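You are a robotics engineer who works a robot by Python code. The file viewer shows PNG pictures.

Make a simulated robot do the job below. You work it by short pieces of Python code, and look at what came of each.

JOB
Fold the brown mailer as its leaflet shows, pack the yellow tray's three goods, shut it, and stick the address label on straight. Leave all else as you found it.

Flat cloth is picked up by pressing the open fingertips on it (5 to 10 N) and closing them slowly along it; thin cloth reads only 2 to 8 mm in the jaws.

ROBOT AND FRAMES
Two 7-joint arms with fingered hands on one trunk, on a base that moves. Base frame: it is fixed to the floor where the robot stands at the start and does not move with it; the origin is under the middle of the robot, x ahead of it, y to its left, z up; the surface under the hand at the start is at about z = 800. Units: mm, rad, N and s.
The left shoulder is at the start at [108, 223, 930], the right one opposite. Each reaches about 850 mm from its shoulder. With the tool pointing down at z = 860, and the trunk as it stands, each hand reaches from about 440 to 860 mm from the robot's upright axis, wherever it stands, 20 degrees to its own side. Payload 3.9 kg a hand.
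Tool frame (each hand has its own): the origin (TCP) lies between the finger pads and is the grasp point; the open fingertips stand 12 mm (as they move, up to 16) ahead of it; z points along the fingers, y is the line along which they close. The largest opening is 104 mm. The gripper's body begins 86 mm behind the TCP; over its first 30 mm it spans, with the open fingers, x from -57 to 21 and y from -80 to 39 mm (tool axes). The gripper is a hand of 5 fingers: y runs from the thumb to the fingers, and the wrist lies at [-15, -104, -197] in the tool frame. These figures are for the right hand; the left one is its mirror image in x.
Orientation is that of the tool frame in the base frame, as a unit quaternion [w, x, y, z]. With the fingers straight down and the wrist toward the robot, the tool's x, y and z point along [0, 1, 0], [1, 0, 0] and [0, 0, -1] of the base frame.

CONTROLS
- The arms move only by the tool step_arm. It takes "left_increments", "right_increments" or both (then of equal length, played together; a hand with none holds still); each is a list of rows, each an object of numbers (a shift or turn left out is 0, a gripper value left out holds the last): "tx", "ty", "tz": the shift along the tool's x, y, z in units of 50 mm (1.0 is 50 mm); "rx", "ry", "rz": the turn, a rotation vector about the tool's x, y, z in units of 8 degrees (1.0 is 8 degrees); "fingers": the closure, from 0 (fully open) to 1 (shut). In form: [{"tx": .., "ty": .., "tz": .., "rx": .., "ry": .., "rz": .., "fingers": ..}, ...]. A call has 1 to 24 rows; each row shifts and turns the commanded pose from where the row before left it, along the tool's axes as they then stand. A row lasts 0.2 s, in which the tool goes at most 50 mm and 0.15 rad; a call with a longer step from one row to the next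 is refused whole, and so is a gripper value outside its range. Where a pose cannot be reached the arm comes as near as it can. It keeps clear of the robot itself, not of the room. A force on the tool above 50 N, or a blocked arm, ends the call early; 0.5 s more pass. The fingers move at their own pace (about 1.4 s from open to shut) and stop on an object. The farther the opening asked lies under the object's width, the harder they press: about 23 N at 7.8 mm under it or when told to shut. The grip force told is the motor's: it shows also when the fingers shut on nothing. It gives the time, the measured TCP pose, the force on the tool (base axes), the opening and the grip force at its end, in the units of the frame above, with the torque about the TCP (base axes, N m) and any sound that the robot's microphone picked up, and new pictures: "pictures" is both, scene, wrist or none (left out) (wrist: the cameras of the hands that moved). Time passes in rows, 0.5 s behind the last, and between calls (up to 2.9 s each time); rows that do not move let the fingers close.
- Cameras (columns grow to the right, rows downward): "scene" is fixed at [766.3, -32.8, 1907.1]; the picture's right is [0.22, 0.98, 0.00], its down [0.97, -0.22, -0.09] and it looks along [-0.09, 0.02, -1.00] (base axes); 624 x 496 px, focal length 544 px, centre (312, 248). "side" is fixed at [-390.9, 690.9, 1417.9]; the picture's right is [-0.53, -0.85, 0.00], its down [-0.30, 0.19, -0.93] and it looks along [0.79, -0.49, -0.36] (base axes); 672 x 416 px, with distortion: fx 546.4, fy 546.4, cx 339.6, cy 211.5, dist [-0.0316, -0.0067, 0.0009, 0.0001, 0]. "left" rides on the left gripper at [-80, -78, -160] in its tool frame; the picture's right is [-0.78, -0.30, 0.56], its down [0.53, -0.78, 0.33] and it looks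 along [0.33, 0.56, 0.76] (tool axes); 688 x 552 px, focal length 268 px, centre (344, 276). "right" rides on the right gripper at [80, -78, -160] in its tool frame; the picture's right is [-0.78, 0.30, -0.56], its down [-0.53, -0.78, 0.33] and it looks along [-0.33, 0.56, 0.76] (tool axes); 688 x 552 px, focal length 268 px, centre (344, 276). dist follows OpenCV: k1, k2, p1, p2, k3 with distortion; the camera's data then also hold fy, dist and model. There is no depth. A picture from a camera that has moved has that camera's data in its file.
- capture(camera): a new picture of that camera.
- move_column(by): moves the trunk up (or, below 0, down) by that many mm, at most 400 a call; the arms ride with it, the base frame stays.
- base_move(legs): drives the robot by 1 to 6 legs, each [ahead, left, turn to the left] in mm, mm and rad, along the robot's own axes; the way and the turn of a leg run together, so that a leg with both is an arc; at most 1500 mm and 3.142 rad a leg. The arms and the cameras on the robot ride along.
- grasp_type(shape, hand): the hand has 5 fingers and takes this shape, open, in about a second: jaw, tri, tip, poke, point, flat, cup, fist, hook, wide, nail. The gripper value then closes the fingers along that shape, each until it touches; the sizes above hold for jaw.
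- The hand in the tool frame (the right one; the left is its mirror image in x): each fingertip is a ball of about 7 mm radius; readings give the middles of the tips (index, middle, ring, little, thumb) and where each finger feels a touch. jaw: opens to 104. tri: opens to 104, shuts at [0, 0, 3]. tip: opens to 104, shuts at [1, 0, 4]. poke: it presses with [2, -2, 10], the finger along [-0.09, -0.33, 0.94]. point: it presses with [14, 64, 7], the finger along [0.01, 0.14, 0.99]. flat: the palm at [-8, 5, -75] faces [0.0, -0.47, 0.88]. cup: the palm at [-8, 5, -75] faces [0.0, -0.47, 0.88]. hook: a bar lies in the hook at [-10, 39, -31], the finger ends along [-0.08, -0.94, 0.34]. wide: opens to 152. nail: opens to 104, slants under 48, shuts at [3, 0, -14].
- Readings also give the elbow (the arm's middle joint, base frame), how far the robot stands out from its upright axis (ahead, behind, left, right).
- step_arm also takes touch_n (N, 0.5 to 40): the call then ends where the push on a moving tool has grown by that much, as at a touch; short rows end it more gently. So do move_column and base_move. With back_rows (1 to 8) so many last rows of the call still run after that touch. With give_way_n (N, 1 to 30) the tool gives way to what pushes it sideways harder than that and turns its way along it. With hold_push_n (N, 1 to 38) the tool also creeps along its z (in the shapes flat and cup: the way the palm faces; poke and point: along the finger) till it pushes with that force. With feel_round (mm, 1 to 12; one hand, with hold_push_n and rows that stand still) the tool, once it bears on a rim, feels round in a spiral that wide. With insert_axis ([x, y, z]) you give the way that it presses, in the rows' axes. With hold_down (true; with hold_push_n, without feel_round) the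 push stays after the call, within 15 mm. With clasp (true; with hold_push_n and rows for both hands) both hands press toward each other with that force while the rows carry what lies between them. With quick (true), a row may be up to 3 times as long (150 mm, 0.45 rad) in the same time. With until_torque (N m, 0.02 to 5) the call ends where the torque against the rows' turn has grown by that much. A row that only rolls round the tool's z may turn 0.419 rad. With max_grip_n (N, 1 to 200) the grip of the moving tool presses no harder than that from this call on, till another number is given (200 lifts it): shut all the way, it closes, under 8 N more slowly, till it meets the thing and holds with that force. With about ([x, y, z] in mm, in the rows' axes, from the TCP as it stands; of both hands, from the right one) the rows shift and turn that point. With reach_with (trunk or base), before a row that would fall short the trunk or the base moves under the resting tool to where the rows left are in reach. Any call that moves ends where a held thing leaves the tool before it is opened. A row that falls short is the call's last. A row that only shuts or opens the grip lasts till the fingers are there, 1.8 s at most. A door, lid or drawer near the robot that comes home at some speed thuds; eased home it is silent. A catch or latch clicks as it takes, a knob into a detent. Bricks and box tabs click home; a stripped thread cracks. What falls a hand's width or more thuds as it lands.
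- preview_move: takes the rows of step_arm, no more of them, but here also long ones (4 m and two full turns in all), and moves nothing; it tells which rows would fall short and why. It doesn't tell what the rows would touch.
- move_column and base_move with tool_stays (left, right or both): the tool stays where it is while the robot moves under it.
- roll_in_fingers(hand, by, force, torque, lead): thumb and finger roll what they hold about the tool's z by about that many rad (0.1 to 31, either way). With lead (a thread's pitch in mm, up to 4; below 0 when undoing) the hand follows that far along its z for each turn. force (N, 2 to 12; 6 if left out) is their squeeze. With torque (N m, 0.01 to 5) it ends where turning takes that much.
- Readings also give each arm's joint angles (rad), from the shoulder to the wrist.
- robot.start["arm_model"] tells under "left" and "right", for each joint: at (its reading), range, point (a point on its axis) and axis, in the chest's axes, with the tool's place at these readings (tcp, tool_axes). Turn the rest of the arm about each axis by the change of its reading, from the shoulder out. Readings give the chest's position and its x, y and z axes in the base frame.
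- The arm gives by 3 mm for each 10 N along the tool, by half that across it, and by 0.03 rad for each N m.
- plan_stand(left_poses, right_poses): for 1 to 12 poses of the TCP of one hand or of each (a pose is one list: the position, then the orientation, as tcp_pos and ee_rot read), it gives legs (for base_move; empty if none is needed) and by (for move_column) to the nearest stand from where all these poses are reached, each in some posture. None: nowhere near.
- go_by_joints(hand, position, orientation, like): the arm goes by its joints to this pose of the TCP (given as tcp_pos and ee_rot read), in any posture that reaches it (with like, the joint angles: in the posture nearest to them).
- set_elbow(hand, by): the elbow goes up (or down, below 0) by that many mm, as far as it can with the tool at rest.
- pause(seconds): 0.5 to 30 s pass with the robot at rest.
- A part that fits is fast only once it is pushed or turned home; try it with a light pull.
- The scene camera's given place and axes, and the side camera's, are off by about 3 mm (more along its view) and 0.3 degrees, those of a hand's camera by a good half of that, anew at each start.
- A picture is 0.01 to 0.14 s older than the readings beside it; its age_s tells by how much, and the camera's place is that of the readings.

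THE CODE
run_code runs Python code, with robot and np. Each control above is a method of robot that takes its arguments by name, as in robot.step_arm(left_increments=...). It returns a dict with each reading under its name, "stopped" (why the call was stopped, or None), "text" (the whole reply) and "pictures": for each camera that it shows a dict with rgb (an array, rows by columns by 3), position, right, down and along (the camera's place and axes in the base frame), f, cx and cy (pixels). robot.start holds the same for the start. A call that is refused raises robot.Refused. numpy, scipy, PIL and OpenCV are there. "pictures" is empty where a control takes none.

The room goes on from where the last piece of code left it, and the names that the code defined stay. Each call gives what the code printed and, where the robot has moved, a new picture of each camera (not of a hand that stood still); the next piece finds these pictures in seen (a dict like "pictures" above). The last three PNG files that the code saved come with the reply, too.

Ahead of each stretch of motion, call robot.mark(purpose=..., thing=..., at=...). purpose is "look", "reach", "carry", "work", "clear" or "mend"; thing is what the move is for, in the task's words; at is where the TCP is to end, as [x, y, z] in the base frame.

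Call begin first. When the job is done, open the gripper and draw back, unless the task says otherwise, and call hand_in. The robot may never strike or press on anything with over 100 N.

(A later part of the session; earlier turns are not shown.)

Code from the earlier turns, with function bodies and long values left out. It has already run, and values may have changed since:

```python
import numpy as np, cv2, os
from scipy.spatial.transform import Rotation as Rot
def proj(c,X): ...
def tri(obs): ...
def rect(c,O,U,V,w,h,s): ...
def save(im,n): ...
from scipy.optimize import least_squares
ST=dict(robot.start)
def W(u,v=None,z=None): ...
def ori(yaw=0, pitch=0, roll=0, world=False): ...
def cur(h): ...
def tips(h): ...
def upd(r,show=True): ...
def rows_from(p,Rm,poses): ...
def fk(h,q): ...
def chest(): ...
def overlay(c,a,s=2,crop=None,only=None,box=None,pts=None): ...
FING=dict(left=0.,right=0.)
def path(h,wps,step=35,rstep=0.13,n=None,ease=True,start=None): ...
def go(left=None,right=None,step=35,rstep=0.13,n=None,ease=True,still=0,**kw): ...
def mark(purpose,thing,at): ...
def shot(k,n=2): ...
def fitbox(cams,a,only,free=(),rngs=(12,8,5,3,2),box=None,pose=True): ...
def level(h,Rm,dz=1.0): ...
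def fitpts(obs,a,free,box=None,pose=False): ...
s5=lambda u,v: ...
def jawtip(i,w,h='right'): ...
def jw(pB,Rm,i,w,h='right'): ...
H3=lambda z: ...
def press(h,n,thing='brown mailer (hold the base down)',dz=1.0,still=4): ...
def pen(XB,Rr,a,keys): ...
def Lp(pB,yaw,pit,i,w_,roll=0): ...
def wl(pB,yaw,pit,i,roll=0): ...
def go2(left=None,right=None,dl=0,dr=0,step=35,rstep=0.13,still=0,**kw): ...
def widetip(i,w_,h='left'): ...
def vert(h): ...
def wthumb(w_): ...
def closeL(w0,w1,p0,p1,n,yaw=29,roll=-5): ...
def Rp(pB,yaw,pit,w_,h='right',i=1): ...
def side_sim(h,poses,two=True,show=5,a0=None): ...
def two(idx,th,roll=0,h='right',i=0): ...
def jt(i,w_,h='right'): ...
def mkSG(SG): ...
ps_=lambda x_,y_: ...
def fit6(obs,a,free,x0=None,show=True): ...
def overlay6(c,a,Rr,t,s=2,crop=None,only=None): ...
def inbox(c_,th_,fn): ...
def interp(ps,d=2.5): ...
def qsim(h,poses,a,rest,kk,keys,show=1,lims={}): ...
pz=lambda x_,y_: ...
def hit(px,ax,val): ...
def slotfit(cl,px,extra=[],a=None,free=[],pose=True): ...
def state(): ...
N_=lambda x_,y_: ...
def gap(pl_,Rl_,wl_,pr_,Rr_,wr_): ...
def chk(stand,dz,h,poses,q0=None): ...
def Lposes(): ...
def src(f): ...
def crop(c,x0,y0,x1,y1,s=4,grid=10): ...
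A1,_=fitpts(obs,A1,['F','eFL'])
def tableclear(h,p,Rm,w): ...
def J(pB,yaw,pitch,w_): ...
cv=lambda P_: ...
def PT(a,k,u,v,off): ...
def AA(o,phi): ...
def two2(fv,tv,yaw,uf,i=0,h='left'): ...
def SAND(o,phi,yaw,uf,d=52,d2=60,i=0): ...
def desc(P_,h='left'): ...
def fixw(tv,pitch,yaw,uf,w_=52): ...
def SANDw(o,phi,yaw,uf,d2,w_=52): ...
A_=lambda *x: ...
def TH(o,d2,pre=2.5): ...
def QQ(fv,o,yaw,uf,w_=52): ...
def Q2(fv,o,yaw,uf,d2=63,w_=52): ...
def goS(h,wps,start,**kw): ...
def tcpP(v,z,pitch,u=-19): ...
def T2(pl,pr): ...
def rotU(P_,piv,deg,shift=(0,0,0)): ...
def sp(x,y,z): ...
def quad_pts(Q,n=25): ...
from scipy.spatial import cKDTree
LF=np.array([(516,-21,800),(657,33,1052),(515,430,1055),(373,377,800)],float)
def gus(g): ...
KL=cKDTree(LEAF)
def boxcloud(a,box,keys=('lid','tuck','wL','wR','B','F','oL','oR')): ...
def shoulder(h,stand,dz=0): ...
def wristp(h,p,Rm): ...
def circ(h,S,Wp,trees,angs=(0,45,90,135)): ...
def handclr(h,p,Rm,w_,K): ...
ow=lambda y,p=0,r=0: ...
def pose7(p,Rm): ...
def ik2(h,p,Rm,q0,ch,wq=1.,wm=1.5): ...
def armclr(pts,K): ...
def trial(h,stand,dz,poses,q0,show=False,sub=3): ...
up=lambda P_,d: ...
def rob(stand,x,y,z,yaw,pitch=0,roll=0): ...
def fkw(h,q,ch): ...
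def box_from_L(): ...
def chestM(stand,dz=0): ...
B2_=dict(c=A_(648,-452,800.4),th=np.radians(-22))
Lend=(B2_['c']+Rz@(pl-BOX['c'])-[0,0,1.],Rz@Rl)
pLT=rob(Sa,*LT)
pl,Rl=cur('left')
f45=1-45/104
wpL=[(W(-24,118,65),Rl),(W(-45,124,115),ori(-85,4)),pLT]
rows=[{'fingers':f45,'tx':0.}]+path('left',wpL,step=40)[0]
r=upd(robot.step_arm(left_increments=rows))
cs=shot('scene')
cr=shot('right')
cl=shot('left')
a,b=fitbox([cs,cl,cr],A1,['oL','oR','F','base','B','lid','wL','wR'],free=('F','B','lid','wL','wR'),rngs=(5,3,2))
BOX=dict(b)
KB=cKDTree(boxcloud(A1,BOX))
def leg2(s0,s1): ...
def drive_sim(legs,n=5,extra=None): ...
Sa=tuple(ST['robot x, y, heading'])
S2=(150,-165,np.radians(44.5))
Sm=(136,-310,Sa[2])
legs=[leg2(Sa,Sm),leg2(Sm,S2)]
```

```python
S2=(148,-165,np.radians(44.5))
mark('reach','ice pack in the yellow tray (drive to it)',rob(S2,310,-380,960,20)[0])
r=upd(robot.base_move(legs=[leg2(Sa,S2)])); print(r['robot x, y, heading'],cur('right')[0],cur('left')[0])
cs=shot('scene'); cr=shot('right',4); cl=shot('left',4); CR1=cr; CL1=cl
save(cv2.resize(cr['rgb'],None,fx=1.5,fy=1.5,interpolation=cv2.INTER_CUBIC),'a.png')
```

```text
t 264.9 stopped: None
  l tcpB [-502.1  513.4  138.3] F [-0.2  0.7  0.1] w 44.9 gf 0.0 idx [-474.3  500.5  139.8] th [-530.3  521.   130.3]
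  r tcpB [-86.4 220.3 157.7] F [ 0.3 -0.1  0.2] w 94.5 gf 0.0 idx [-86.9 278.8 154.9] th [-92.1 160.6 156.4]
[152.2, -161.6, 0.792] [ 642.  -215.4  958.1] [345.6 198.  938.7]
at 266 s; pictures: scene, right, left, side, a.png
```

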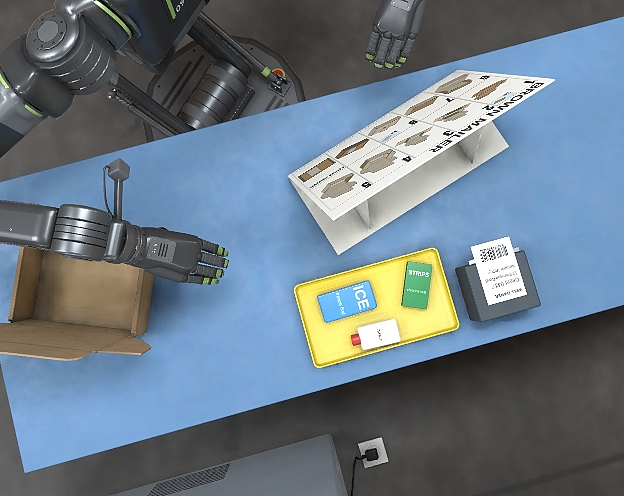

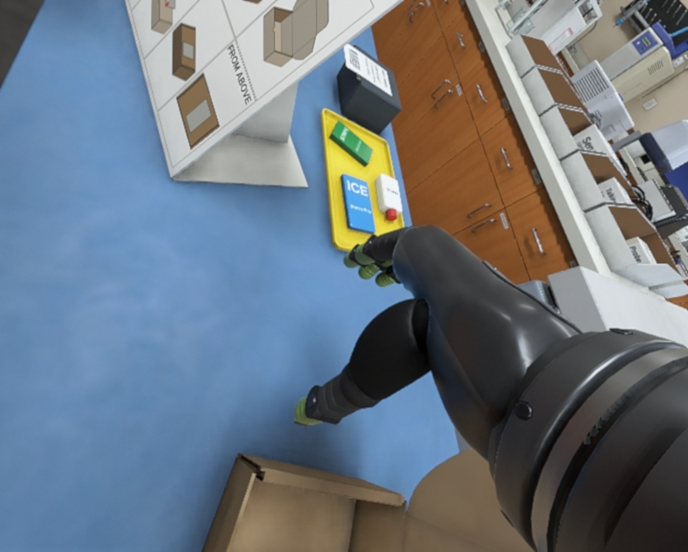

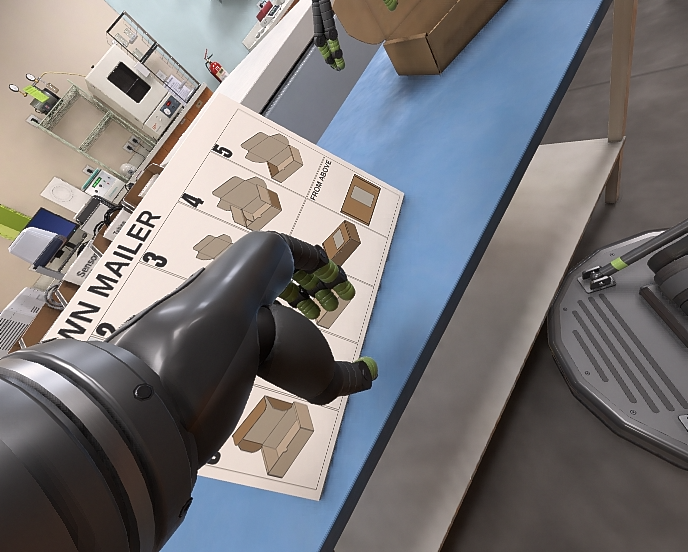

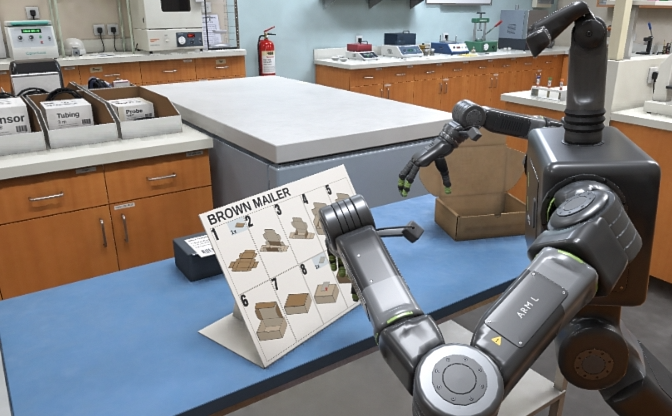

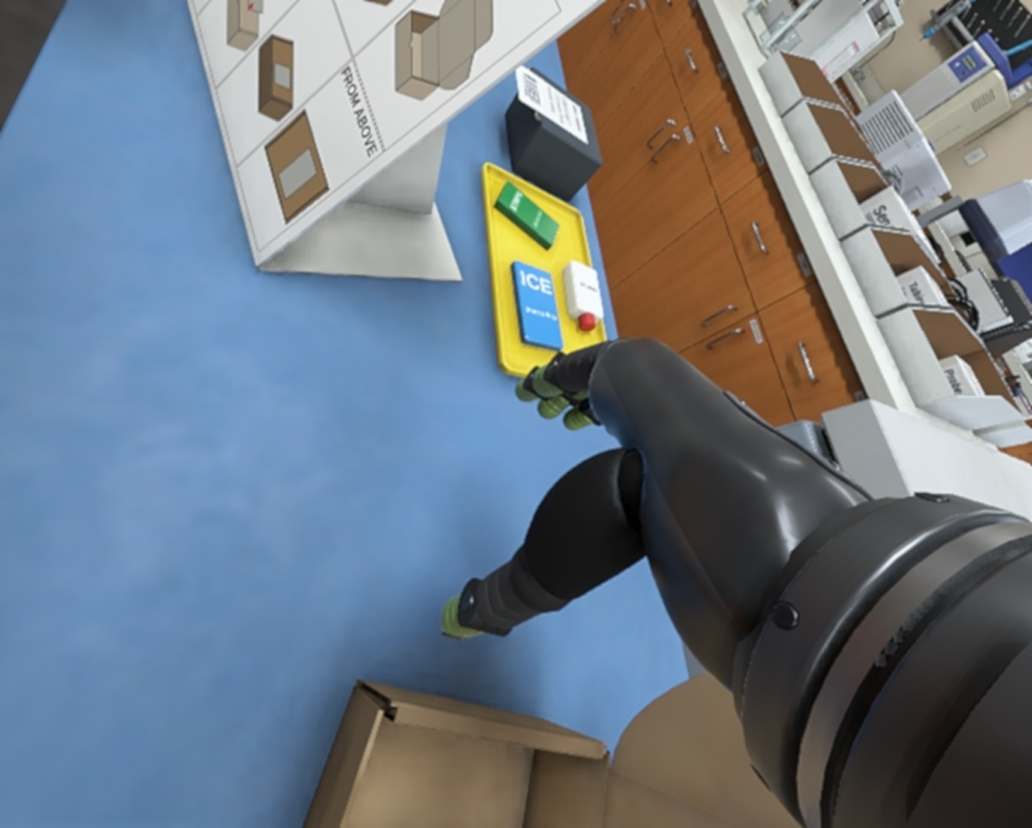

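```python
cr=shot('right',10); cl=shot('left',10); CR1=cr; CL1=cl; cs=shot('scene',8)
save(crop(cr,310,100,420,260,7),'a.png')
U=(LF[0]-LF[3])/np.linalg.norm(LF[0]-LF[3]); V=(LF[3]-LF[2])/np.linalg.norm(LF[3]-LF[2])
im1=rect(cl,LF[2]+U*230+V*150,U,V,210,150,4); im2=rect(cr,LF[2]+U*230+V*150,U,V,210,150,4)
save(np.vstack([im1,im2]),'b.png')
save(rect(cl,LF[2]+U*-10+V*140,U,V,260,170,4),'c.png')
```

```text
at 278 s; pictures: a.png, b.png, c.png
```

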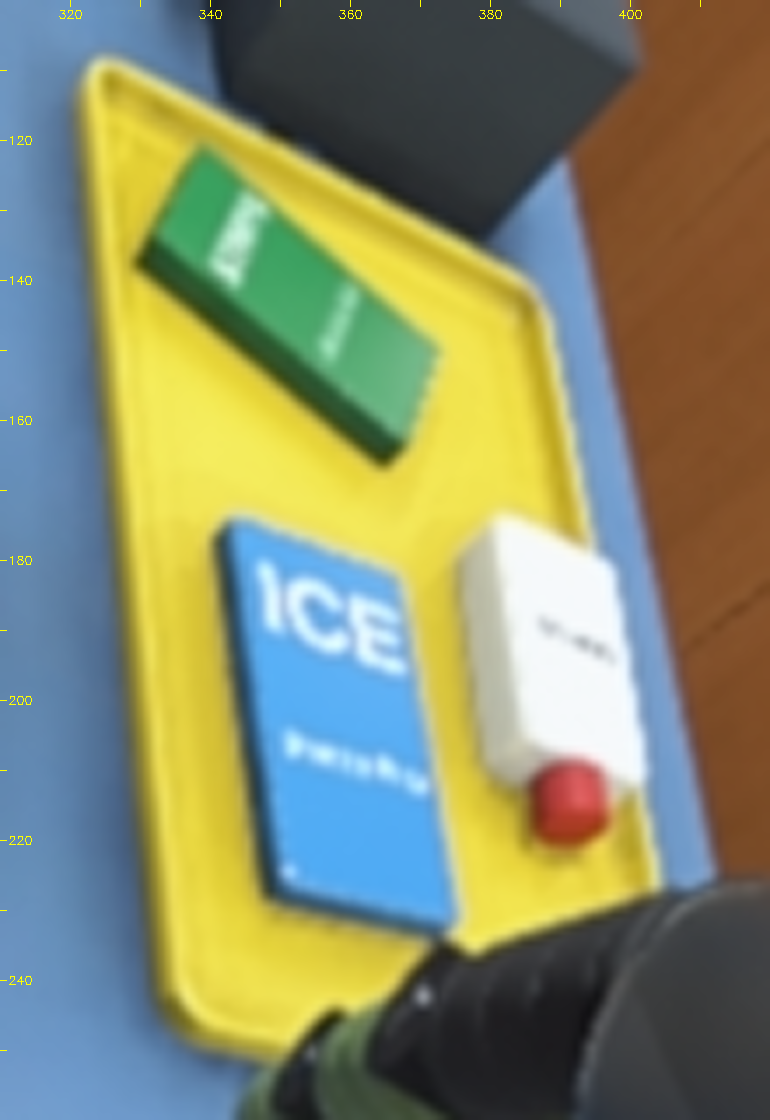

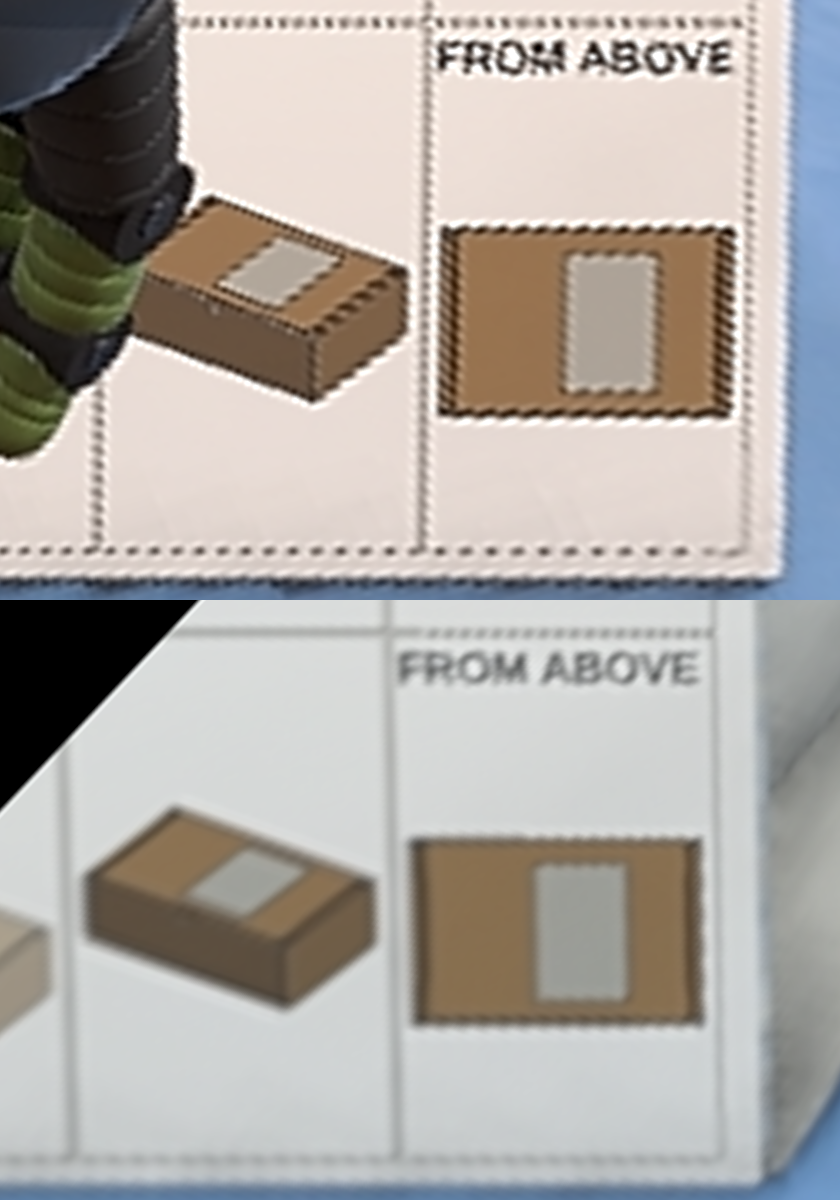

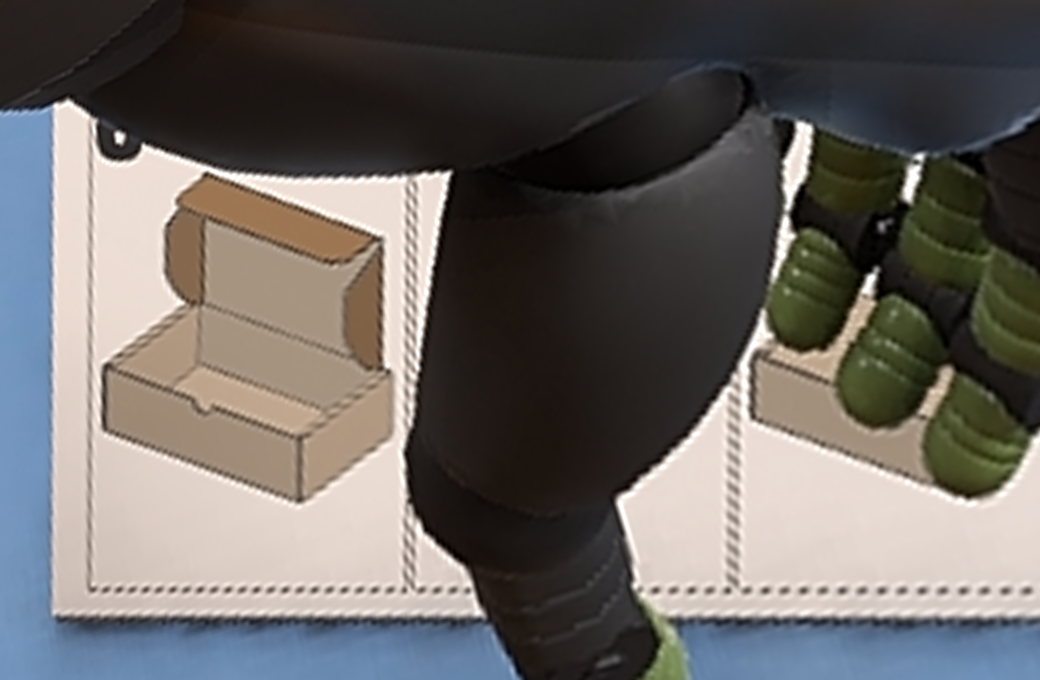

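```python
def px7(x,y): return (310+x/7,100+y/7)
def tt(n_,w_,p_):
    X,e=tri([(cs,*sp(*w_,825)),(cr,*px7(*p_))]); print(n_,X.round(1),e); return X
for n_,w_,p_ in(('str near-right',(740,174.5),(153,238)),('str near-left',(757,220),(203,143)),('str far-left',(841,189),(442,350)),('str far-right',(823,142.5),(403,445)),
  ('ice near-left',(759.5,92),(228,517)),('ice far-left',(816,96.5),(398,572)),('ice far-right',(824,-11.5),(460,922)),('ice near-right',(767,-16),(278,886)),
  ('bot near-left',(844,125),(495,512)),('bot far-left',(891,125),(613,565)),('bot near-right',(845,48),(522,740))):
    tt(n_,w_,p_)
def zbot(xy,p_):
    s=least_squares(lambda z:proj(cr,A_(*xy,z[0]))-px7(*p_),[803.]); return s.x.round(1),s.fun.round(1)
print(zbot((740,176),(135,262)),zbot((823.5,144),(386,468)),zbot((767,-16),(265,900)),zbot((759.5,93),(212,540)),zbot((844,125),(460,548)),zbot((845,48),(483,775)))
for n_,w_,p_ in(('rim near-left',(727,232),(92,68)),('rim far-left',(889,241),(535,290))): tt(n_,w_,p_)
```

```text
str near-right [739.9 176.5 814.1] [array([-0. ,  0.1]), array([-0.1, -0.1])]
str near-left [757.3 222.  815.8] [array([-0. ,  0.2]), array([-0.1, -0.2])]
str far-left [841.4 191.3 815.3] [array([ 0.1, -0.2]), array([0.1, 0.1])]
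str far-right [822.6 145.  814.4] [array([ 0.3, -0.6]), array([0.4, 0.5])]
ice near-left [759.8  93.3 812. ] [array([-0.1,  0.2]), array([-0.1, -0.2])]
ice far-left [816.   98.4 813.3] [array([ 0.2, -0.3]), array([0.2, 0.3])]
ice far-right [823.8 -10.4 813.8] [array([ 0.3, -0.5]), array([0.4, 0.5])]
ice near-right [766.9 -15.7 812.7] [array([ 0.1, -0.1]), array([0.1, 0.1])]
bot near-left [844.3 124.9 824.3] [array([-0.1,  0.2]), array([-0.1, -0.2])]
bot far-left [890.7 125.4 825. ] [array([ 0.1, -0.2]), array([0.2, 0.2])]
bot near-right [845.1  48.3 822.5] [array([ 0.1, -0.1]), array([0.1, 0.1])]
(array([805.4]), array([0.2, 0.1])) (array([805.9]), array([0.6, 0.6])) (array([806.8]), array([-0. , -0.1])) (array([803.5]), array([-0.6, -0.5])) (array([808.4]), array([-0.4, -0.5])) (array([806.]), array([-0.2, -0.2]))
rim near-left [726.1 236.  809.7] [array([ 0.1, -0.2]), array([0.2, 0.2])]
rim far-left [889.5 244.8 813.1] [array([ 0.2, -0.5]), array([0.3, 0.4])]
at 278 s; pictures: none, as the robot has not moved
```

```python
ICE=dict(c=A_(791.7,41.4),hd=94.3,L=109.,Wd=57.,top=813.)
def gpose(o,off,z,roll=0,pitch=0,yaw=None):
    yw=o['hd'] if yaw is None else yaw; Rm=ow(yw,pitch,roll); xdir=A_(-np.sin(np.radians(yw)),np.cos(np.radians(yw)))
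    return (np.r_[o['c']+xdir*off,z],Rm)
pre=gpose(ICE,11,868,roll=-2); print(pre[0],wristp('right',*pre).round())
wp=[(A_(715,-100,935),ow(82,0,-1)),pre+(1-128/152,)]
S2=tuple(ST['robot x, y, heading'])
print(trial('right',S2,0,[cur('right')]+wp,ST['right_joint angles'],show=True))
mark('reach','ice pack',pre[0])
r=upd(robot.grasp_type(shape='wide',hand='right')); FING['right']=0.; print(r['right_fingertips'],r['right_grip_width'])
r=go(right=wp,step=40); print(r['right_fingertips'],r['right_joint angles'],r['right_elbow'])
cr=shot('right',3); CR2=cr
save(cv2.resize(cr['rgb'],None,fx=1.6,fy=1.6,interpolation=cv2.INTER_CUBIC),'a.png')
```

```text
[780.73096353  40.575234   868.        ] [ 797.  -63. 1065.]
   [ 642. -215.  958.] 0.0 [ 1.6  1.9 -1.4  2.3  1.6 -1.   0.1] elbow [ 483. -589. 1124.] [np.float64(323.0), np.float64(148.0)]
   [ 715. -100.  935.] 0.0 [ 1.4  1.5 -1.3  1.9  1.7 -1.  -0.2] elbow [ 601. -486. 1112.] [np.float64(213.0), np.float64(83.0)]
   [781.  41. 868.] 0.0 [ 1.3  0.9 -1.2  1.3  1.7 -1.  -0.6] elbow [ 653. -330. 1055.] [np.float64(125.0), np.float64(66.0)]
[0.01, 0.62, 1.32, 125.0, 66.0]
t 279.2 stopped: None
  l tcpB [-501.9  513.   138.5] F [-0.1 -0.7 -0.1] w 44.9 gf 0.1 idx [-474.  500.  140.] th [-530.   520.6  130.5]
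  r tcpB [-86.1 220.  157.6] F [-0.   0.3  0.4] w 149.0 gf 0.1 idx [-84.5 302.3 171.2] th [-94.4 137.1 171.6]
[[6.4, 82.2, -13.3], [-11.2, 79.6, -10.9], [-27.1, 79.6, -14.0], [-44.6, 73.1, -32.0], [0.2, -83.2, -14.3]] 149.0
t 282.2 stopped: None
  l tcpB [-501.8  514.3  136.4] F [-1.  -1.2  0.6] w 44.9 gf 0.0 idx [-473.9  501.3  137.9] th [-530.   521.8  128.4]
  r tcpB [-40.2 509.   64.5] F [0.  0.  0.7] w 129.2 gf 0.1 idx [-73.7 571.5  68.6] th [-12.2 443.8  69.4]
   | right joints allow a turn about the tool's z of: [3.316, -1.047]
[[5.7, 70.7, -4.5], [-11.2, 71.2, -3.9], [-26.6, 71.5, -6.7], [-43.1, 67.9, -26.3], [0.2, -70.9, -4.7]] [1.642, 0.958, -1.714, 1.339, 1.939, -0.848, -0.639] [662.6, -327.0, 1109.8]
at 282 s; pictures: scene, right, side, a.png
```

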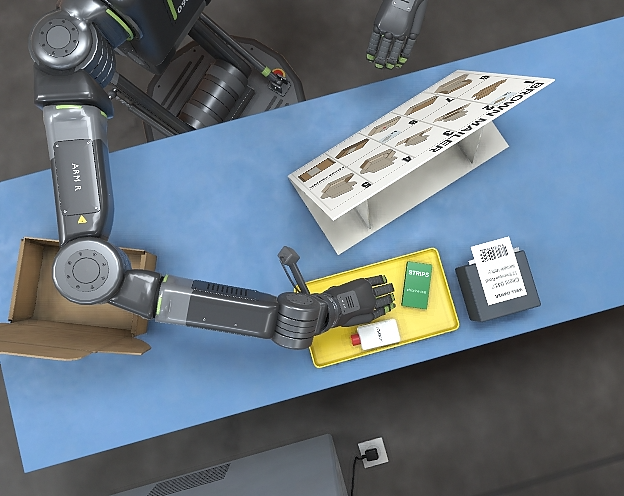

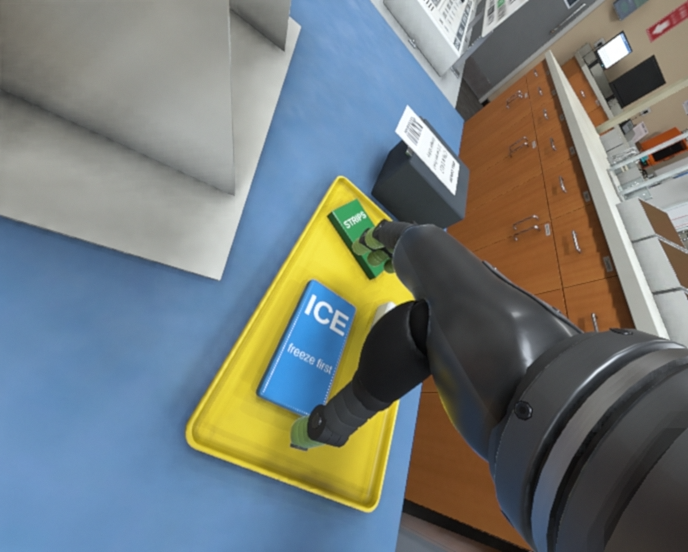

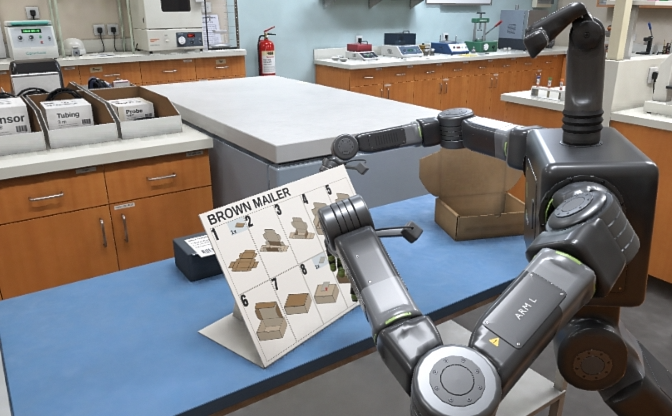

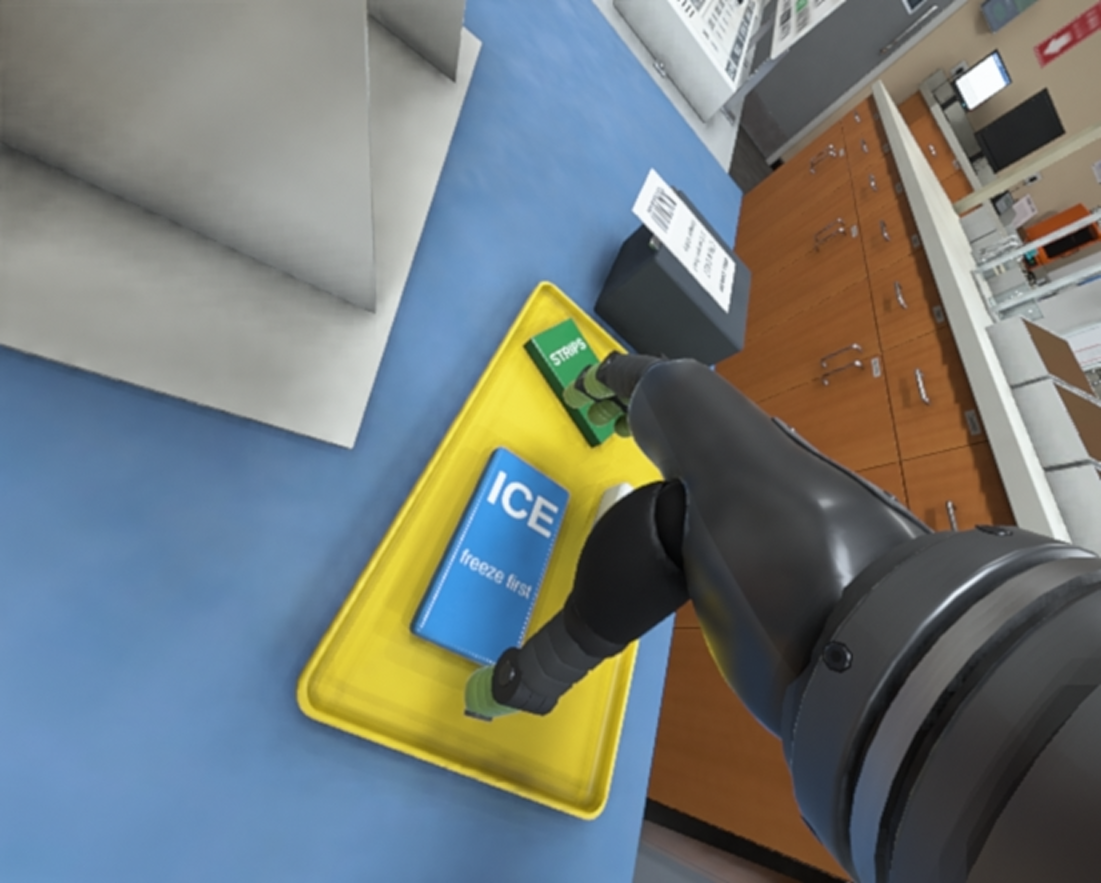

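```python
def cuboid(c,hd,L,Wd,z0,z1):
    e=A_(np.cos(np.radians(hd)),np.sin(np.radians(hd))); n=A_(-e[1],e[0]); Q=[c+a*e*L/2+b*n*Wd/2 for a,b in((1,1),(1,-1),(-1,-1),(-1,1))]
    return np.array([np.r_[q,z1] for q in Q]),np.array([np.r_[q,z0] for q in Q])
def drawc(c,cubs,x0,y0,x1,y1,s):
    im=crop(c,x0,y0,x1,y1,s); ov=im.copy()
    for T_,B_ in cubs:
        for Q in(T_,B_): cv2.polylines(ov,[np.round(((proj(c,Q)-[x0,y0])*s-.5)*16).astype(np.int32)],True,(255,0,0),1,cv2.LINE_AA,4)
    return cv2.addWeighted(im,.4,ov,.6,0)
STR=dict(c=A_(790.3,183.7),hd=-20.4,L=89.,Wd=49.,top=815.)
cubs=[cuboid(ICE['c'],ICE['hd'],ICE['L'],ICE['Wd'],804,813),cuboid(STR['c'],STR['hd'],STR['L'],STR['Wd'],804,815)]
save(drawc(cr,cubs,245,270,375,425,7),'a.png'); save(crop(cr,245,270,375,425,7),'b.png'); save(crop(cr,360,95,480,240,7),'c.png')
```

```text
at 282 s; pictures: a.png, b.png, c.png
```

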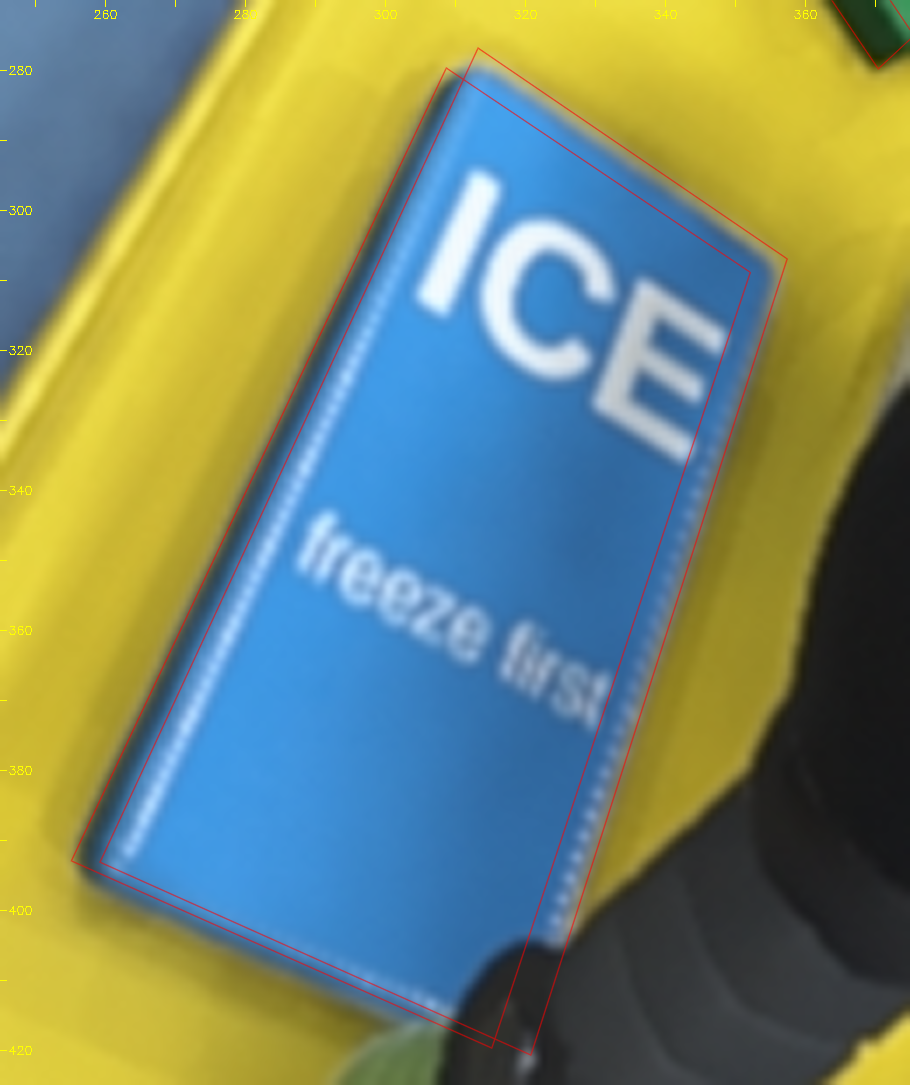

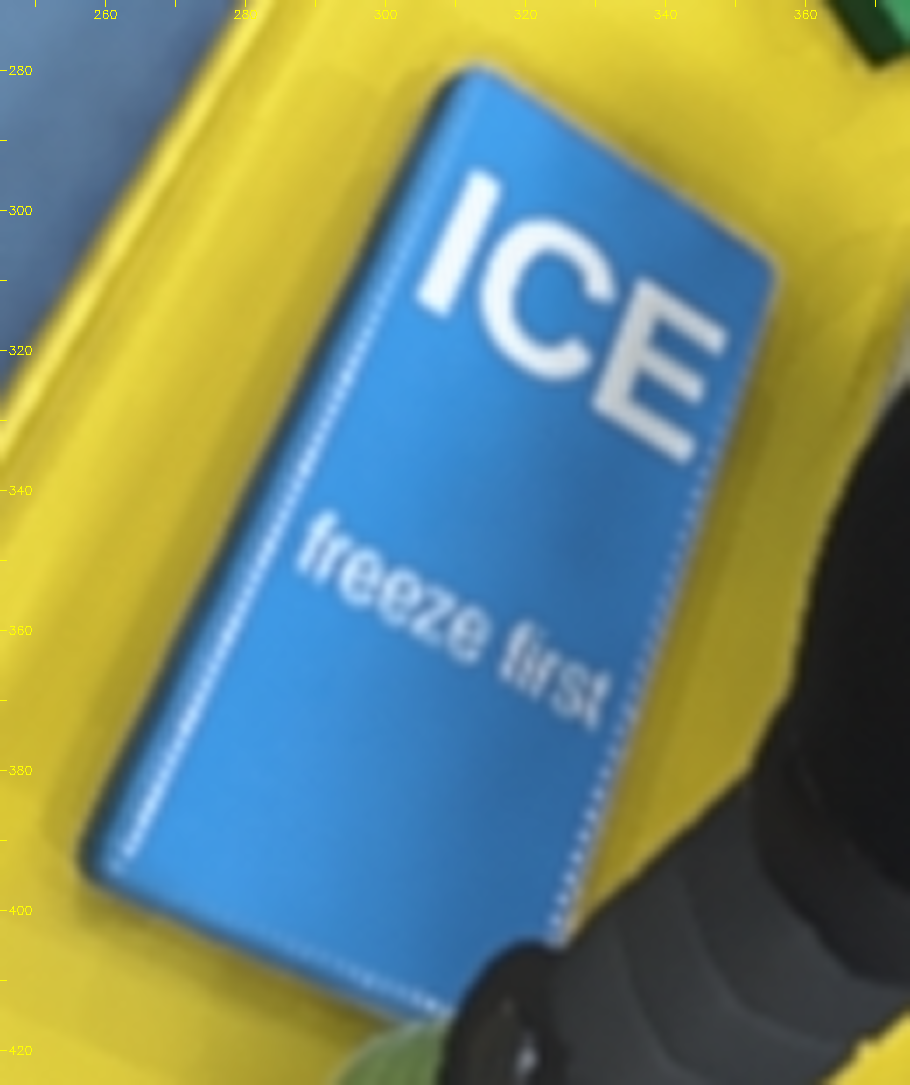

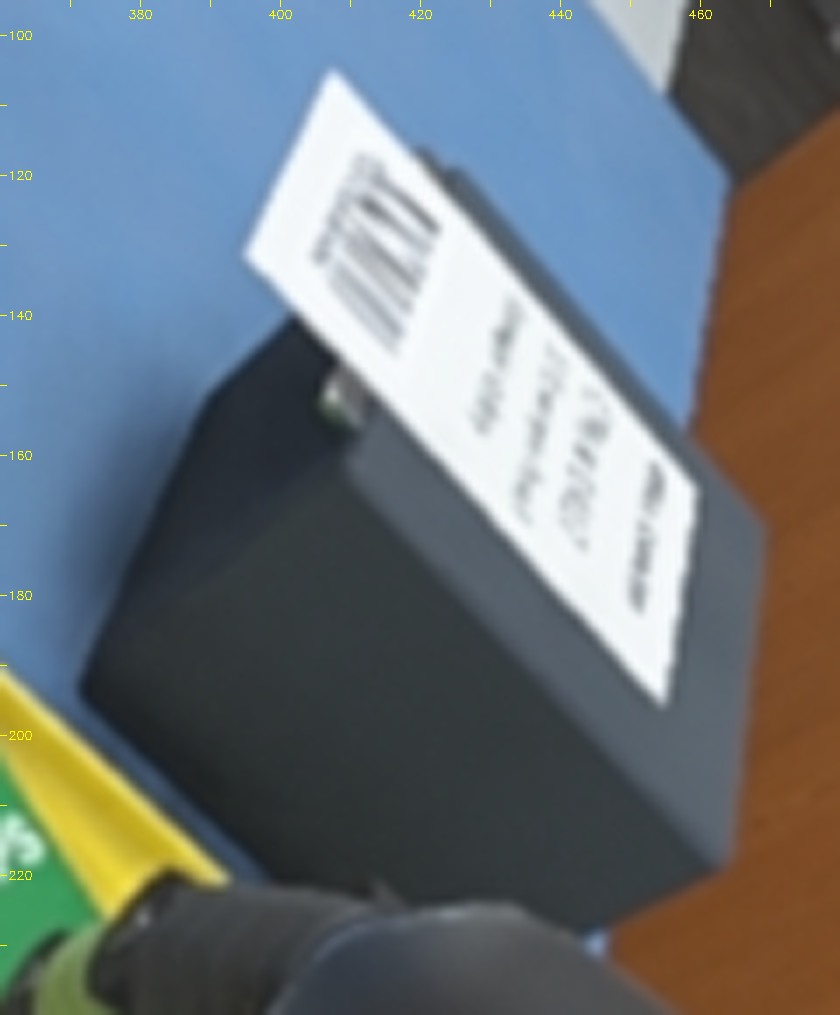

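```python
ICE['c']=A_(791.7,40.2)
g=gpose(ICE,11,817,roll=-2); f120=1-120/152
mark('reach','ice pack',g[0]-[0,0,7])
r=go(right=[(g[0]+[0,0,22],g[1],f120),g+(f120,)],step=22)
print(r['right_fingertips'],tips('right')[:,2])
r=upd(robot.step_arm(right_increments=[{'tz':.05}]*5,touch_n=2.5)); print(cur('right')[0],tips('right').round(1))
cr=shot('right',2); save(crop(cr,230,200,460,470,4),'a.png')
```

```text
t 283.4 stopped: None
  l tcpB [-501.7  514.2  136.5] F [-0.3  0.3  0. ] w 44.9 gf 0.0 idx [-473.8  501.2  138. ] th [-529.8  521.8  128.5]
  r tcpB [-37.8 505.8  17.7] F [0.1 0.3 0.4] w 121.4 gf 0.1 idx [-69.3 563.   19.7] th [-13.4 448.9  18.4]
   | right joints allow a turn about the tool's z of: [0.349, -1.047]
[[6.0, 65.1, -2.1], [-11.5, 66.4, -1.4], [-27.9, 68.0, -3.7], [-43.3, 65.6, -24.8], [0.3, -61.9, -0.9]] [820.11880654 820.12465752 823.08469719 844.77952061 818.83394973]
t 285.1 stopped: stopped in row 5 (right hand): the force on the tool changed by as much as was asked; the commanded pose now lies on the row's line, as far along as the tool got
  l tcpB [-501.6  514.5  136.2] F [ 0.6 -1.1  0.3] w 44.9 gf 0.0 idx [-473.8  501.4  137.7] th [-529.8  522.   128.2]
  r tcpB [-40.5 506.3  10.2] F [-0.2  0.   0.2] w 119.9 gf 0.0 idx [-72.6 565.1  12. ] th [-14.2 443.   13. ]
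   | right_touch: [-, [-7.0, 70.0, 7.2], -, -, -]
   | right joints allow a turn about the tool's z of: [0.349, -1.047]
   | stopped in row 5 (right hand): the force on the tool changed by as much as was asked; the commanded pose now lies on the row's line, as far along as the tool got
[779.3  39.7 810.6] [[768.3 105.7 812.4]
 [785.  107.7 812.8]
 [801.8 109.6 815.7]
 [816.5 108.2 837.4]
 [783.4 -28.7 813.4]]
at 285 s; pictures: scene, right, side, a.png
```

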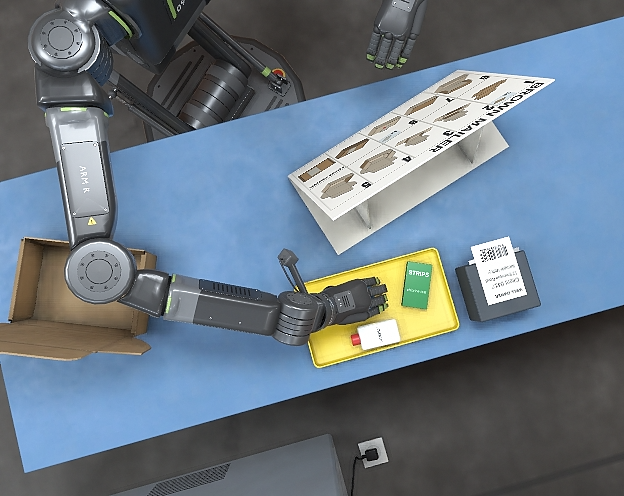

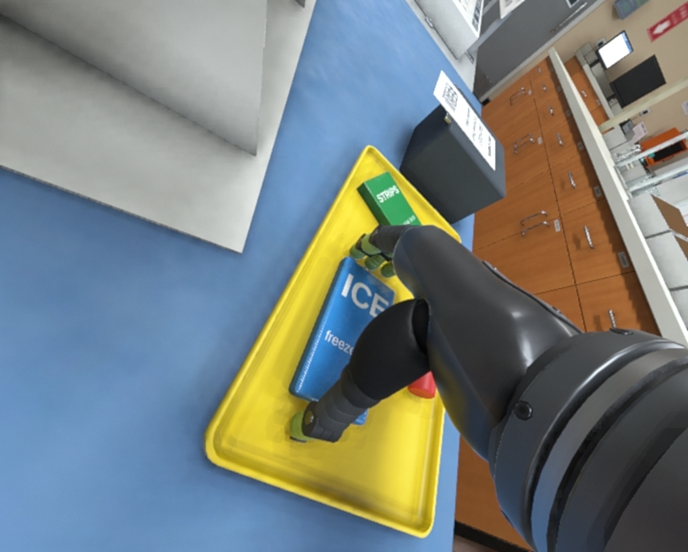

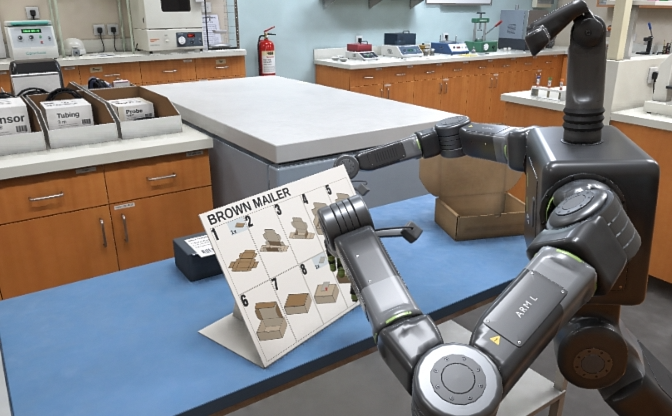

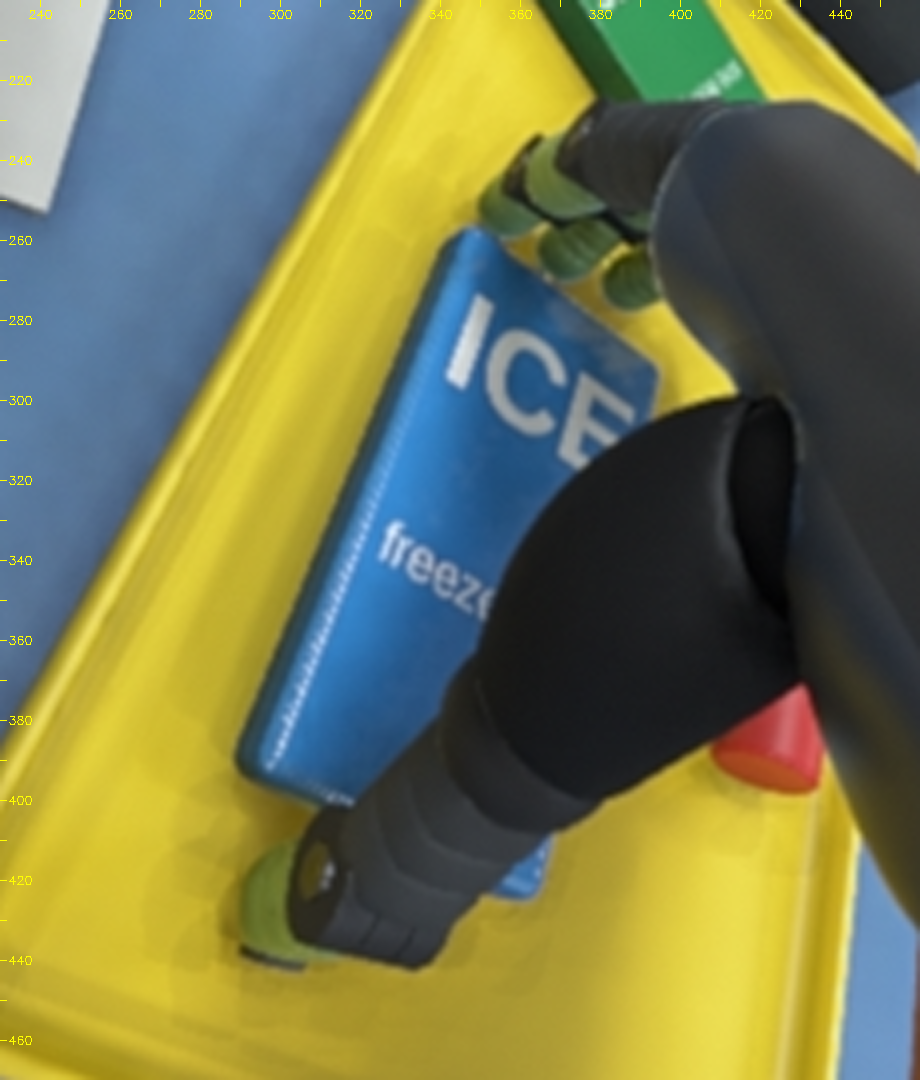

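```python
mark('reach','ice pack (close on it)',cur('right')[0])
r=upd(robot.step_arm(right_increments=[{'fingers':1.0,'tx':0.}]+[{'tx':0.}]*2,hold_push_n=3,max_grip_n=12)); FING['right']=1.
print(cur('right')[0],tips('right').round(1),r['right_fingertips'])
cr=shot('right',2); save(crop(cr,230,200,460,470,4),'a.png')
```

```text
t 286.7 stopped: None
  l tcpB [-502.2  514.4  136.4] F [-0.   0.7  0.1] w 44.9 gf 0.0 idx [-474.3  501.4  138. ] th [-530.3  521.9  128.3]
  r tcpB [-41.  507.   12.1] F [-1.4  1.4  4.2] w 111.8 gf 11.0 idx [-70.4 560.3  10.2] th [-14.7 447.1  11.9]
   | left_mean force: [0.14, -0.03, 0.08]
   | right_mean force: [-0.33, 1.37, 3.82]
   | right_touch: [[6.9, 53.3, -2.6], [-6.9, 64.0, 10.1], -, -, [-0.3, -57.6, -4.2]]
   | right joints allow a turn about the tool's z of: [0.349, -1.047]
[779.1  40.5 812.5] [[768.8 100.5 810.6]
 [786.1 102.5 810.6]
 [801.8 103.8 814.3]
 [815.7  97.9 833.2]
 [784.2 -24.7 812.3]] [[5.9, 60.6, 2.4], [-11.5, 61.3, 3.2], [-27.4, 61.5, 0.1], [-41.6, 54.8, -18.3], [-0.3, -65.4, -0.6]]
at 287 s; pictures: scene, right, side, a.png
```

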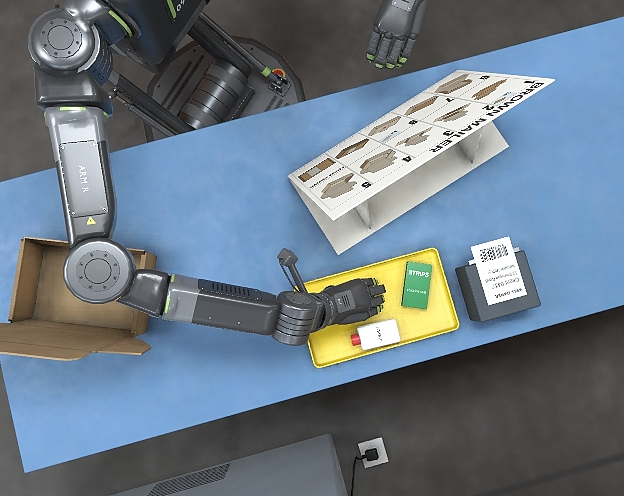

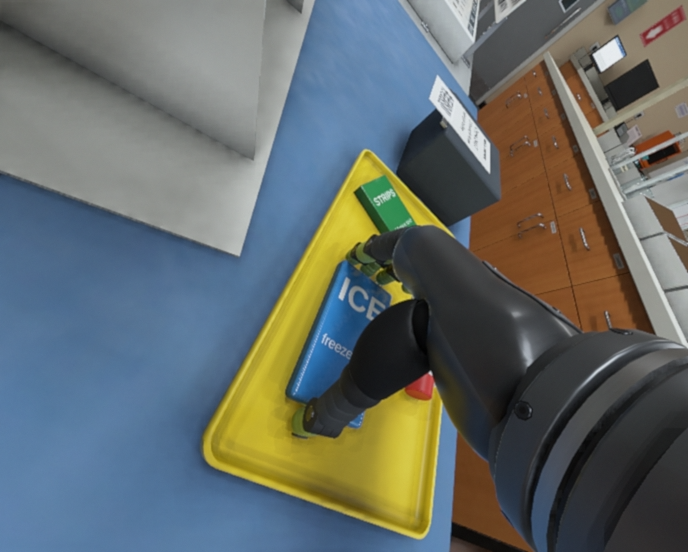

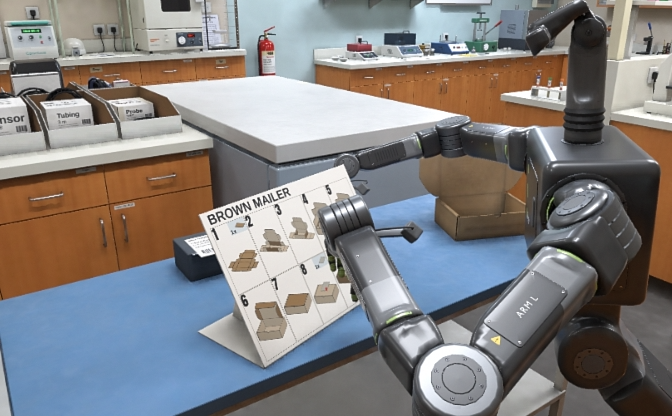

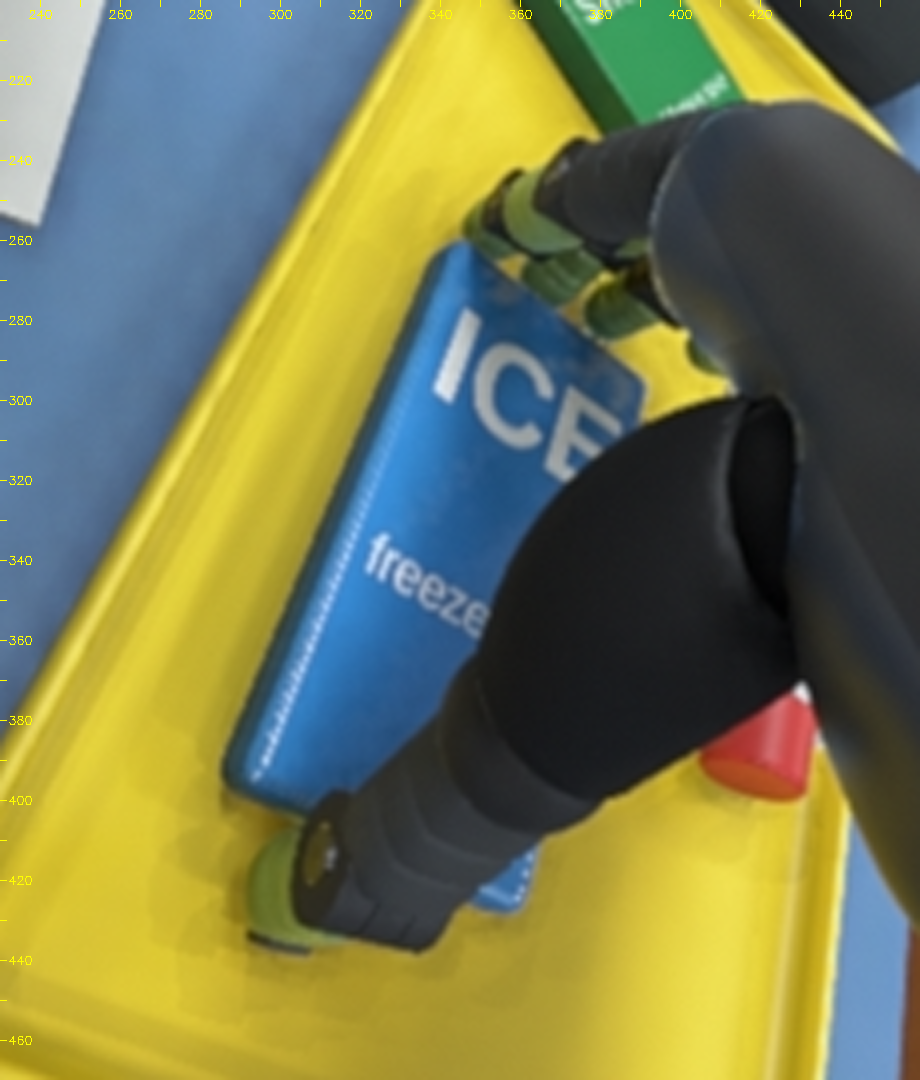

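```python
p,Rm=cur('right'); G_ice=(p.copy(),Rm.copy())
mark('carry','ice pack',p+[0,0,45])
rows=rows_from(p,Rm,[(p+[0,0,d],Rm) for d in(4,12,25,45)])
r=upd(robot.step_arm(right_increments=rows)); print(r['right_fingertips'])
cr=shot('right',2); save(crop(cr,230,200,460,470,4),'a.png')
```

```text
t 288.0 stopped: None
  l tcpB [-501.7  514.4  136.4] F [-0.1  0.5 -0.5] w 44.9 gf 0.0 idx [-473.8  501.5  137.9] th [-529.9  521.9  128.4]
  r tcpB [-39.7 504.2  54.5] F [ 0.7 -0.2  0.1] w 106.4 gf 11.2 idx [-69.1 557.1  52.5] th [-14.6 447.1  54.7]
   | right_touch: [[6.5, 53.9, -1.4], [-11.3, 52.4, 2.8], [-27.0, 53.3, -0.3], -, [0.5, -56.8, -3.4]]
   | right joints allow a turn about the tool's z of: [3.491, -1.047]
[[5.9, 60.3, 1.9], [-11.2, 59.1, 3.1], [-27.5, 57.7, 1.1], [-41.3, 51.6, -18.1], [-0.2, -62.3, -0.4]]
at 288 s; pictures: scene, right, side, a.png
```

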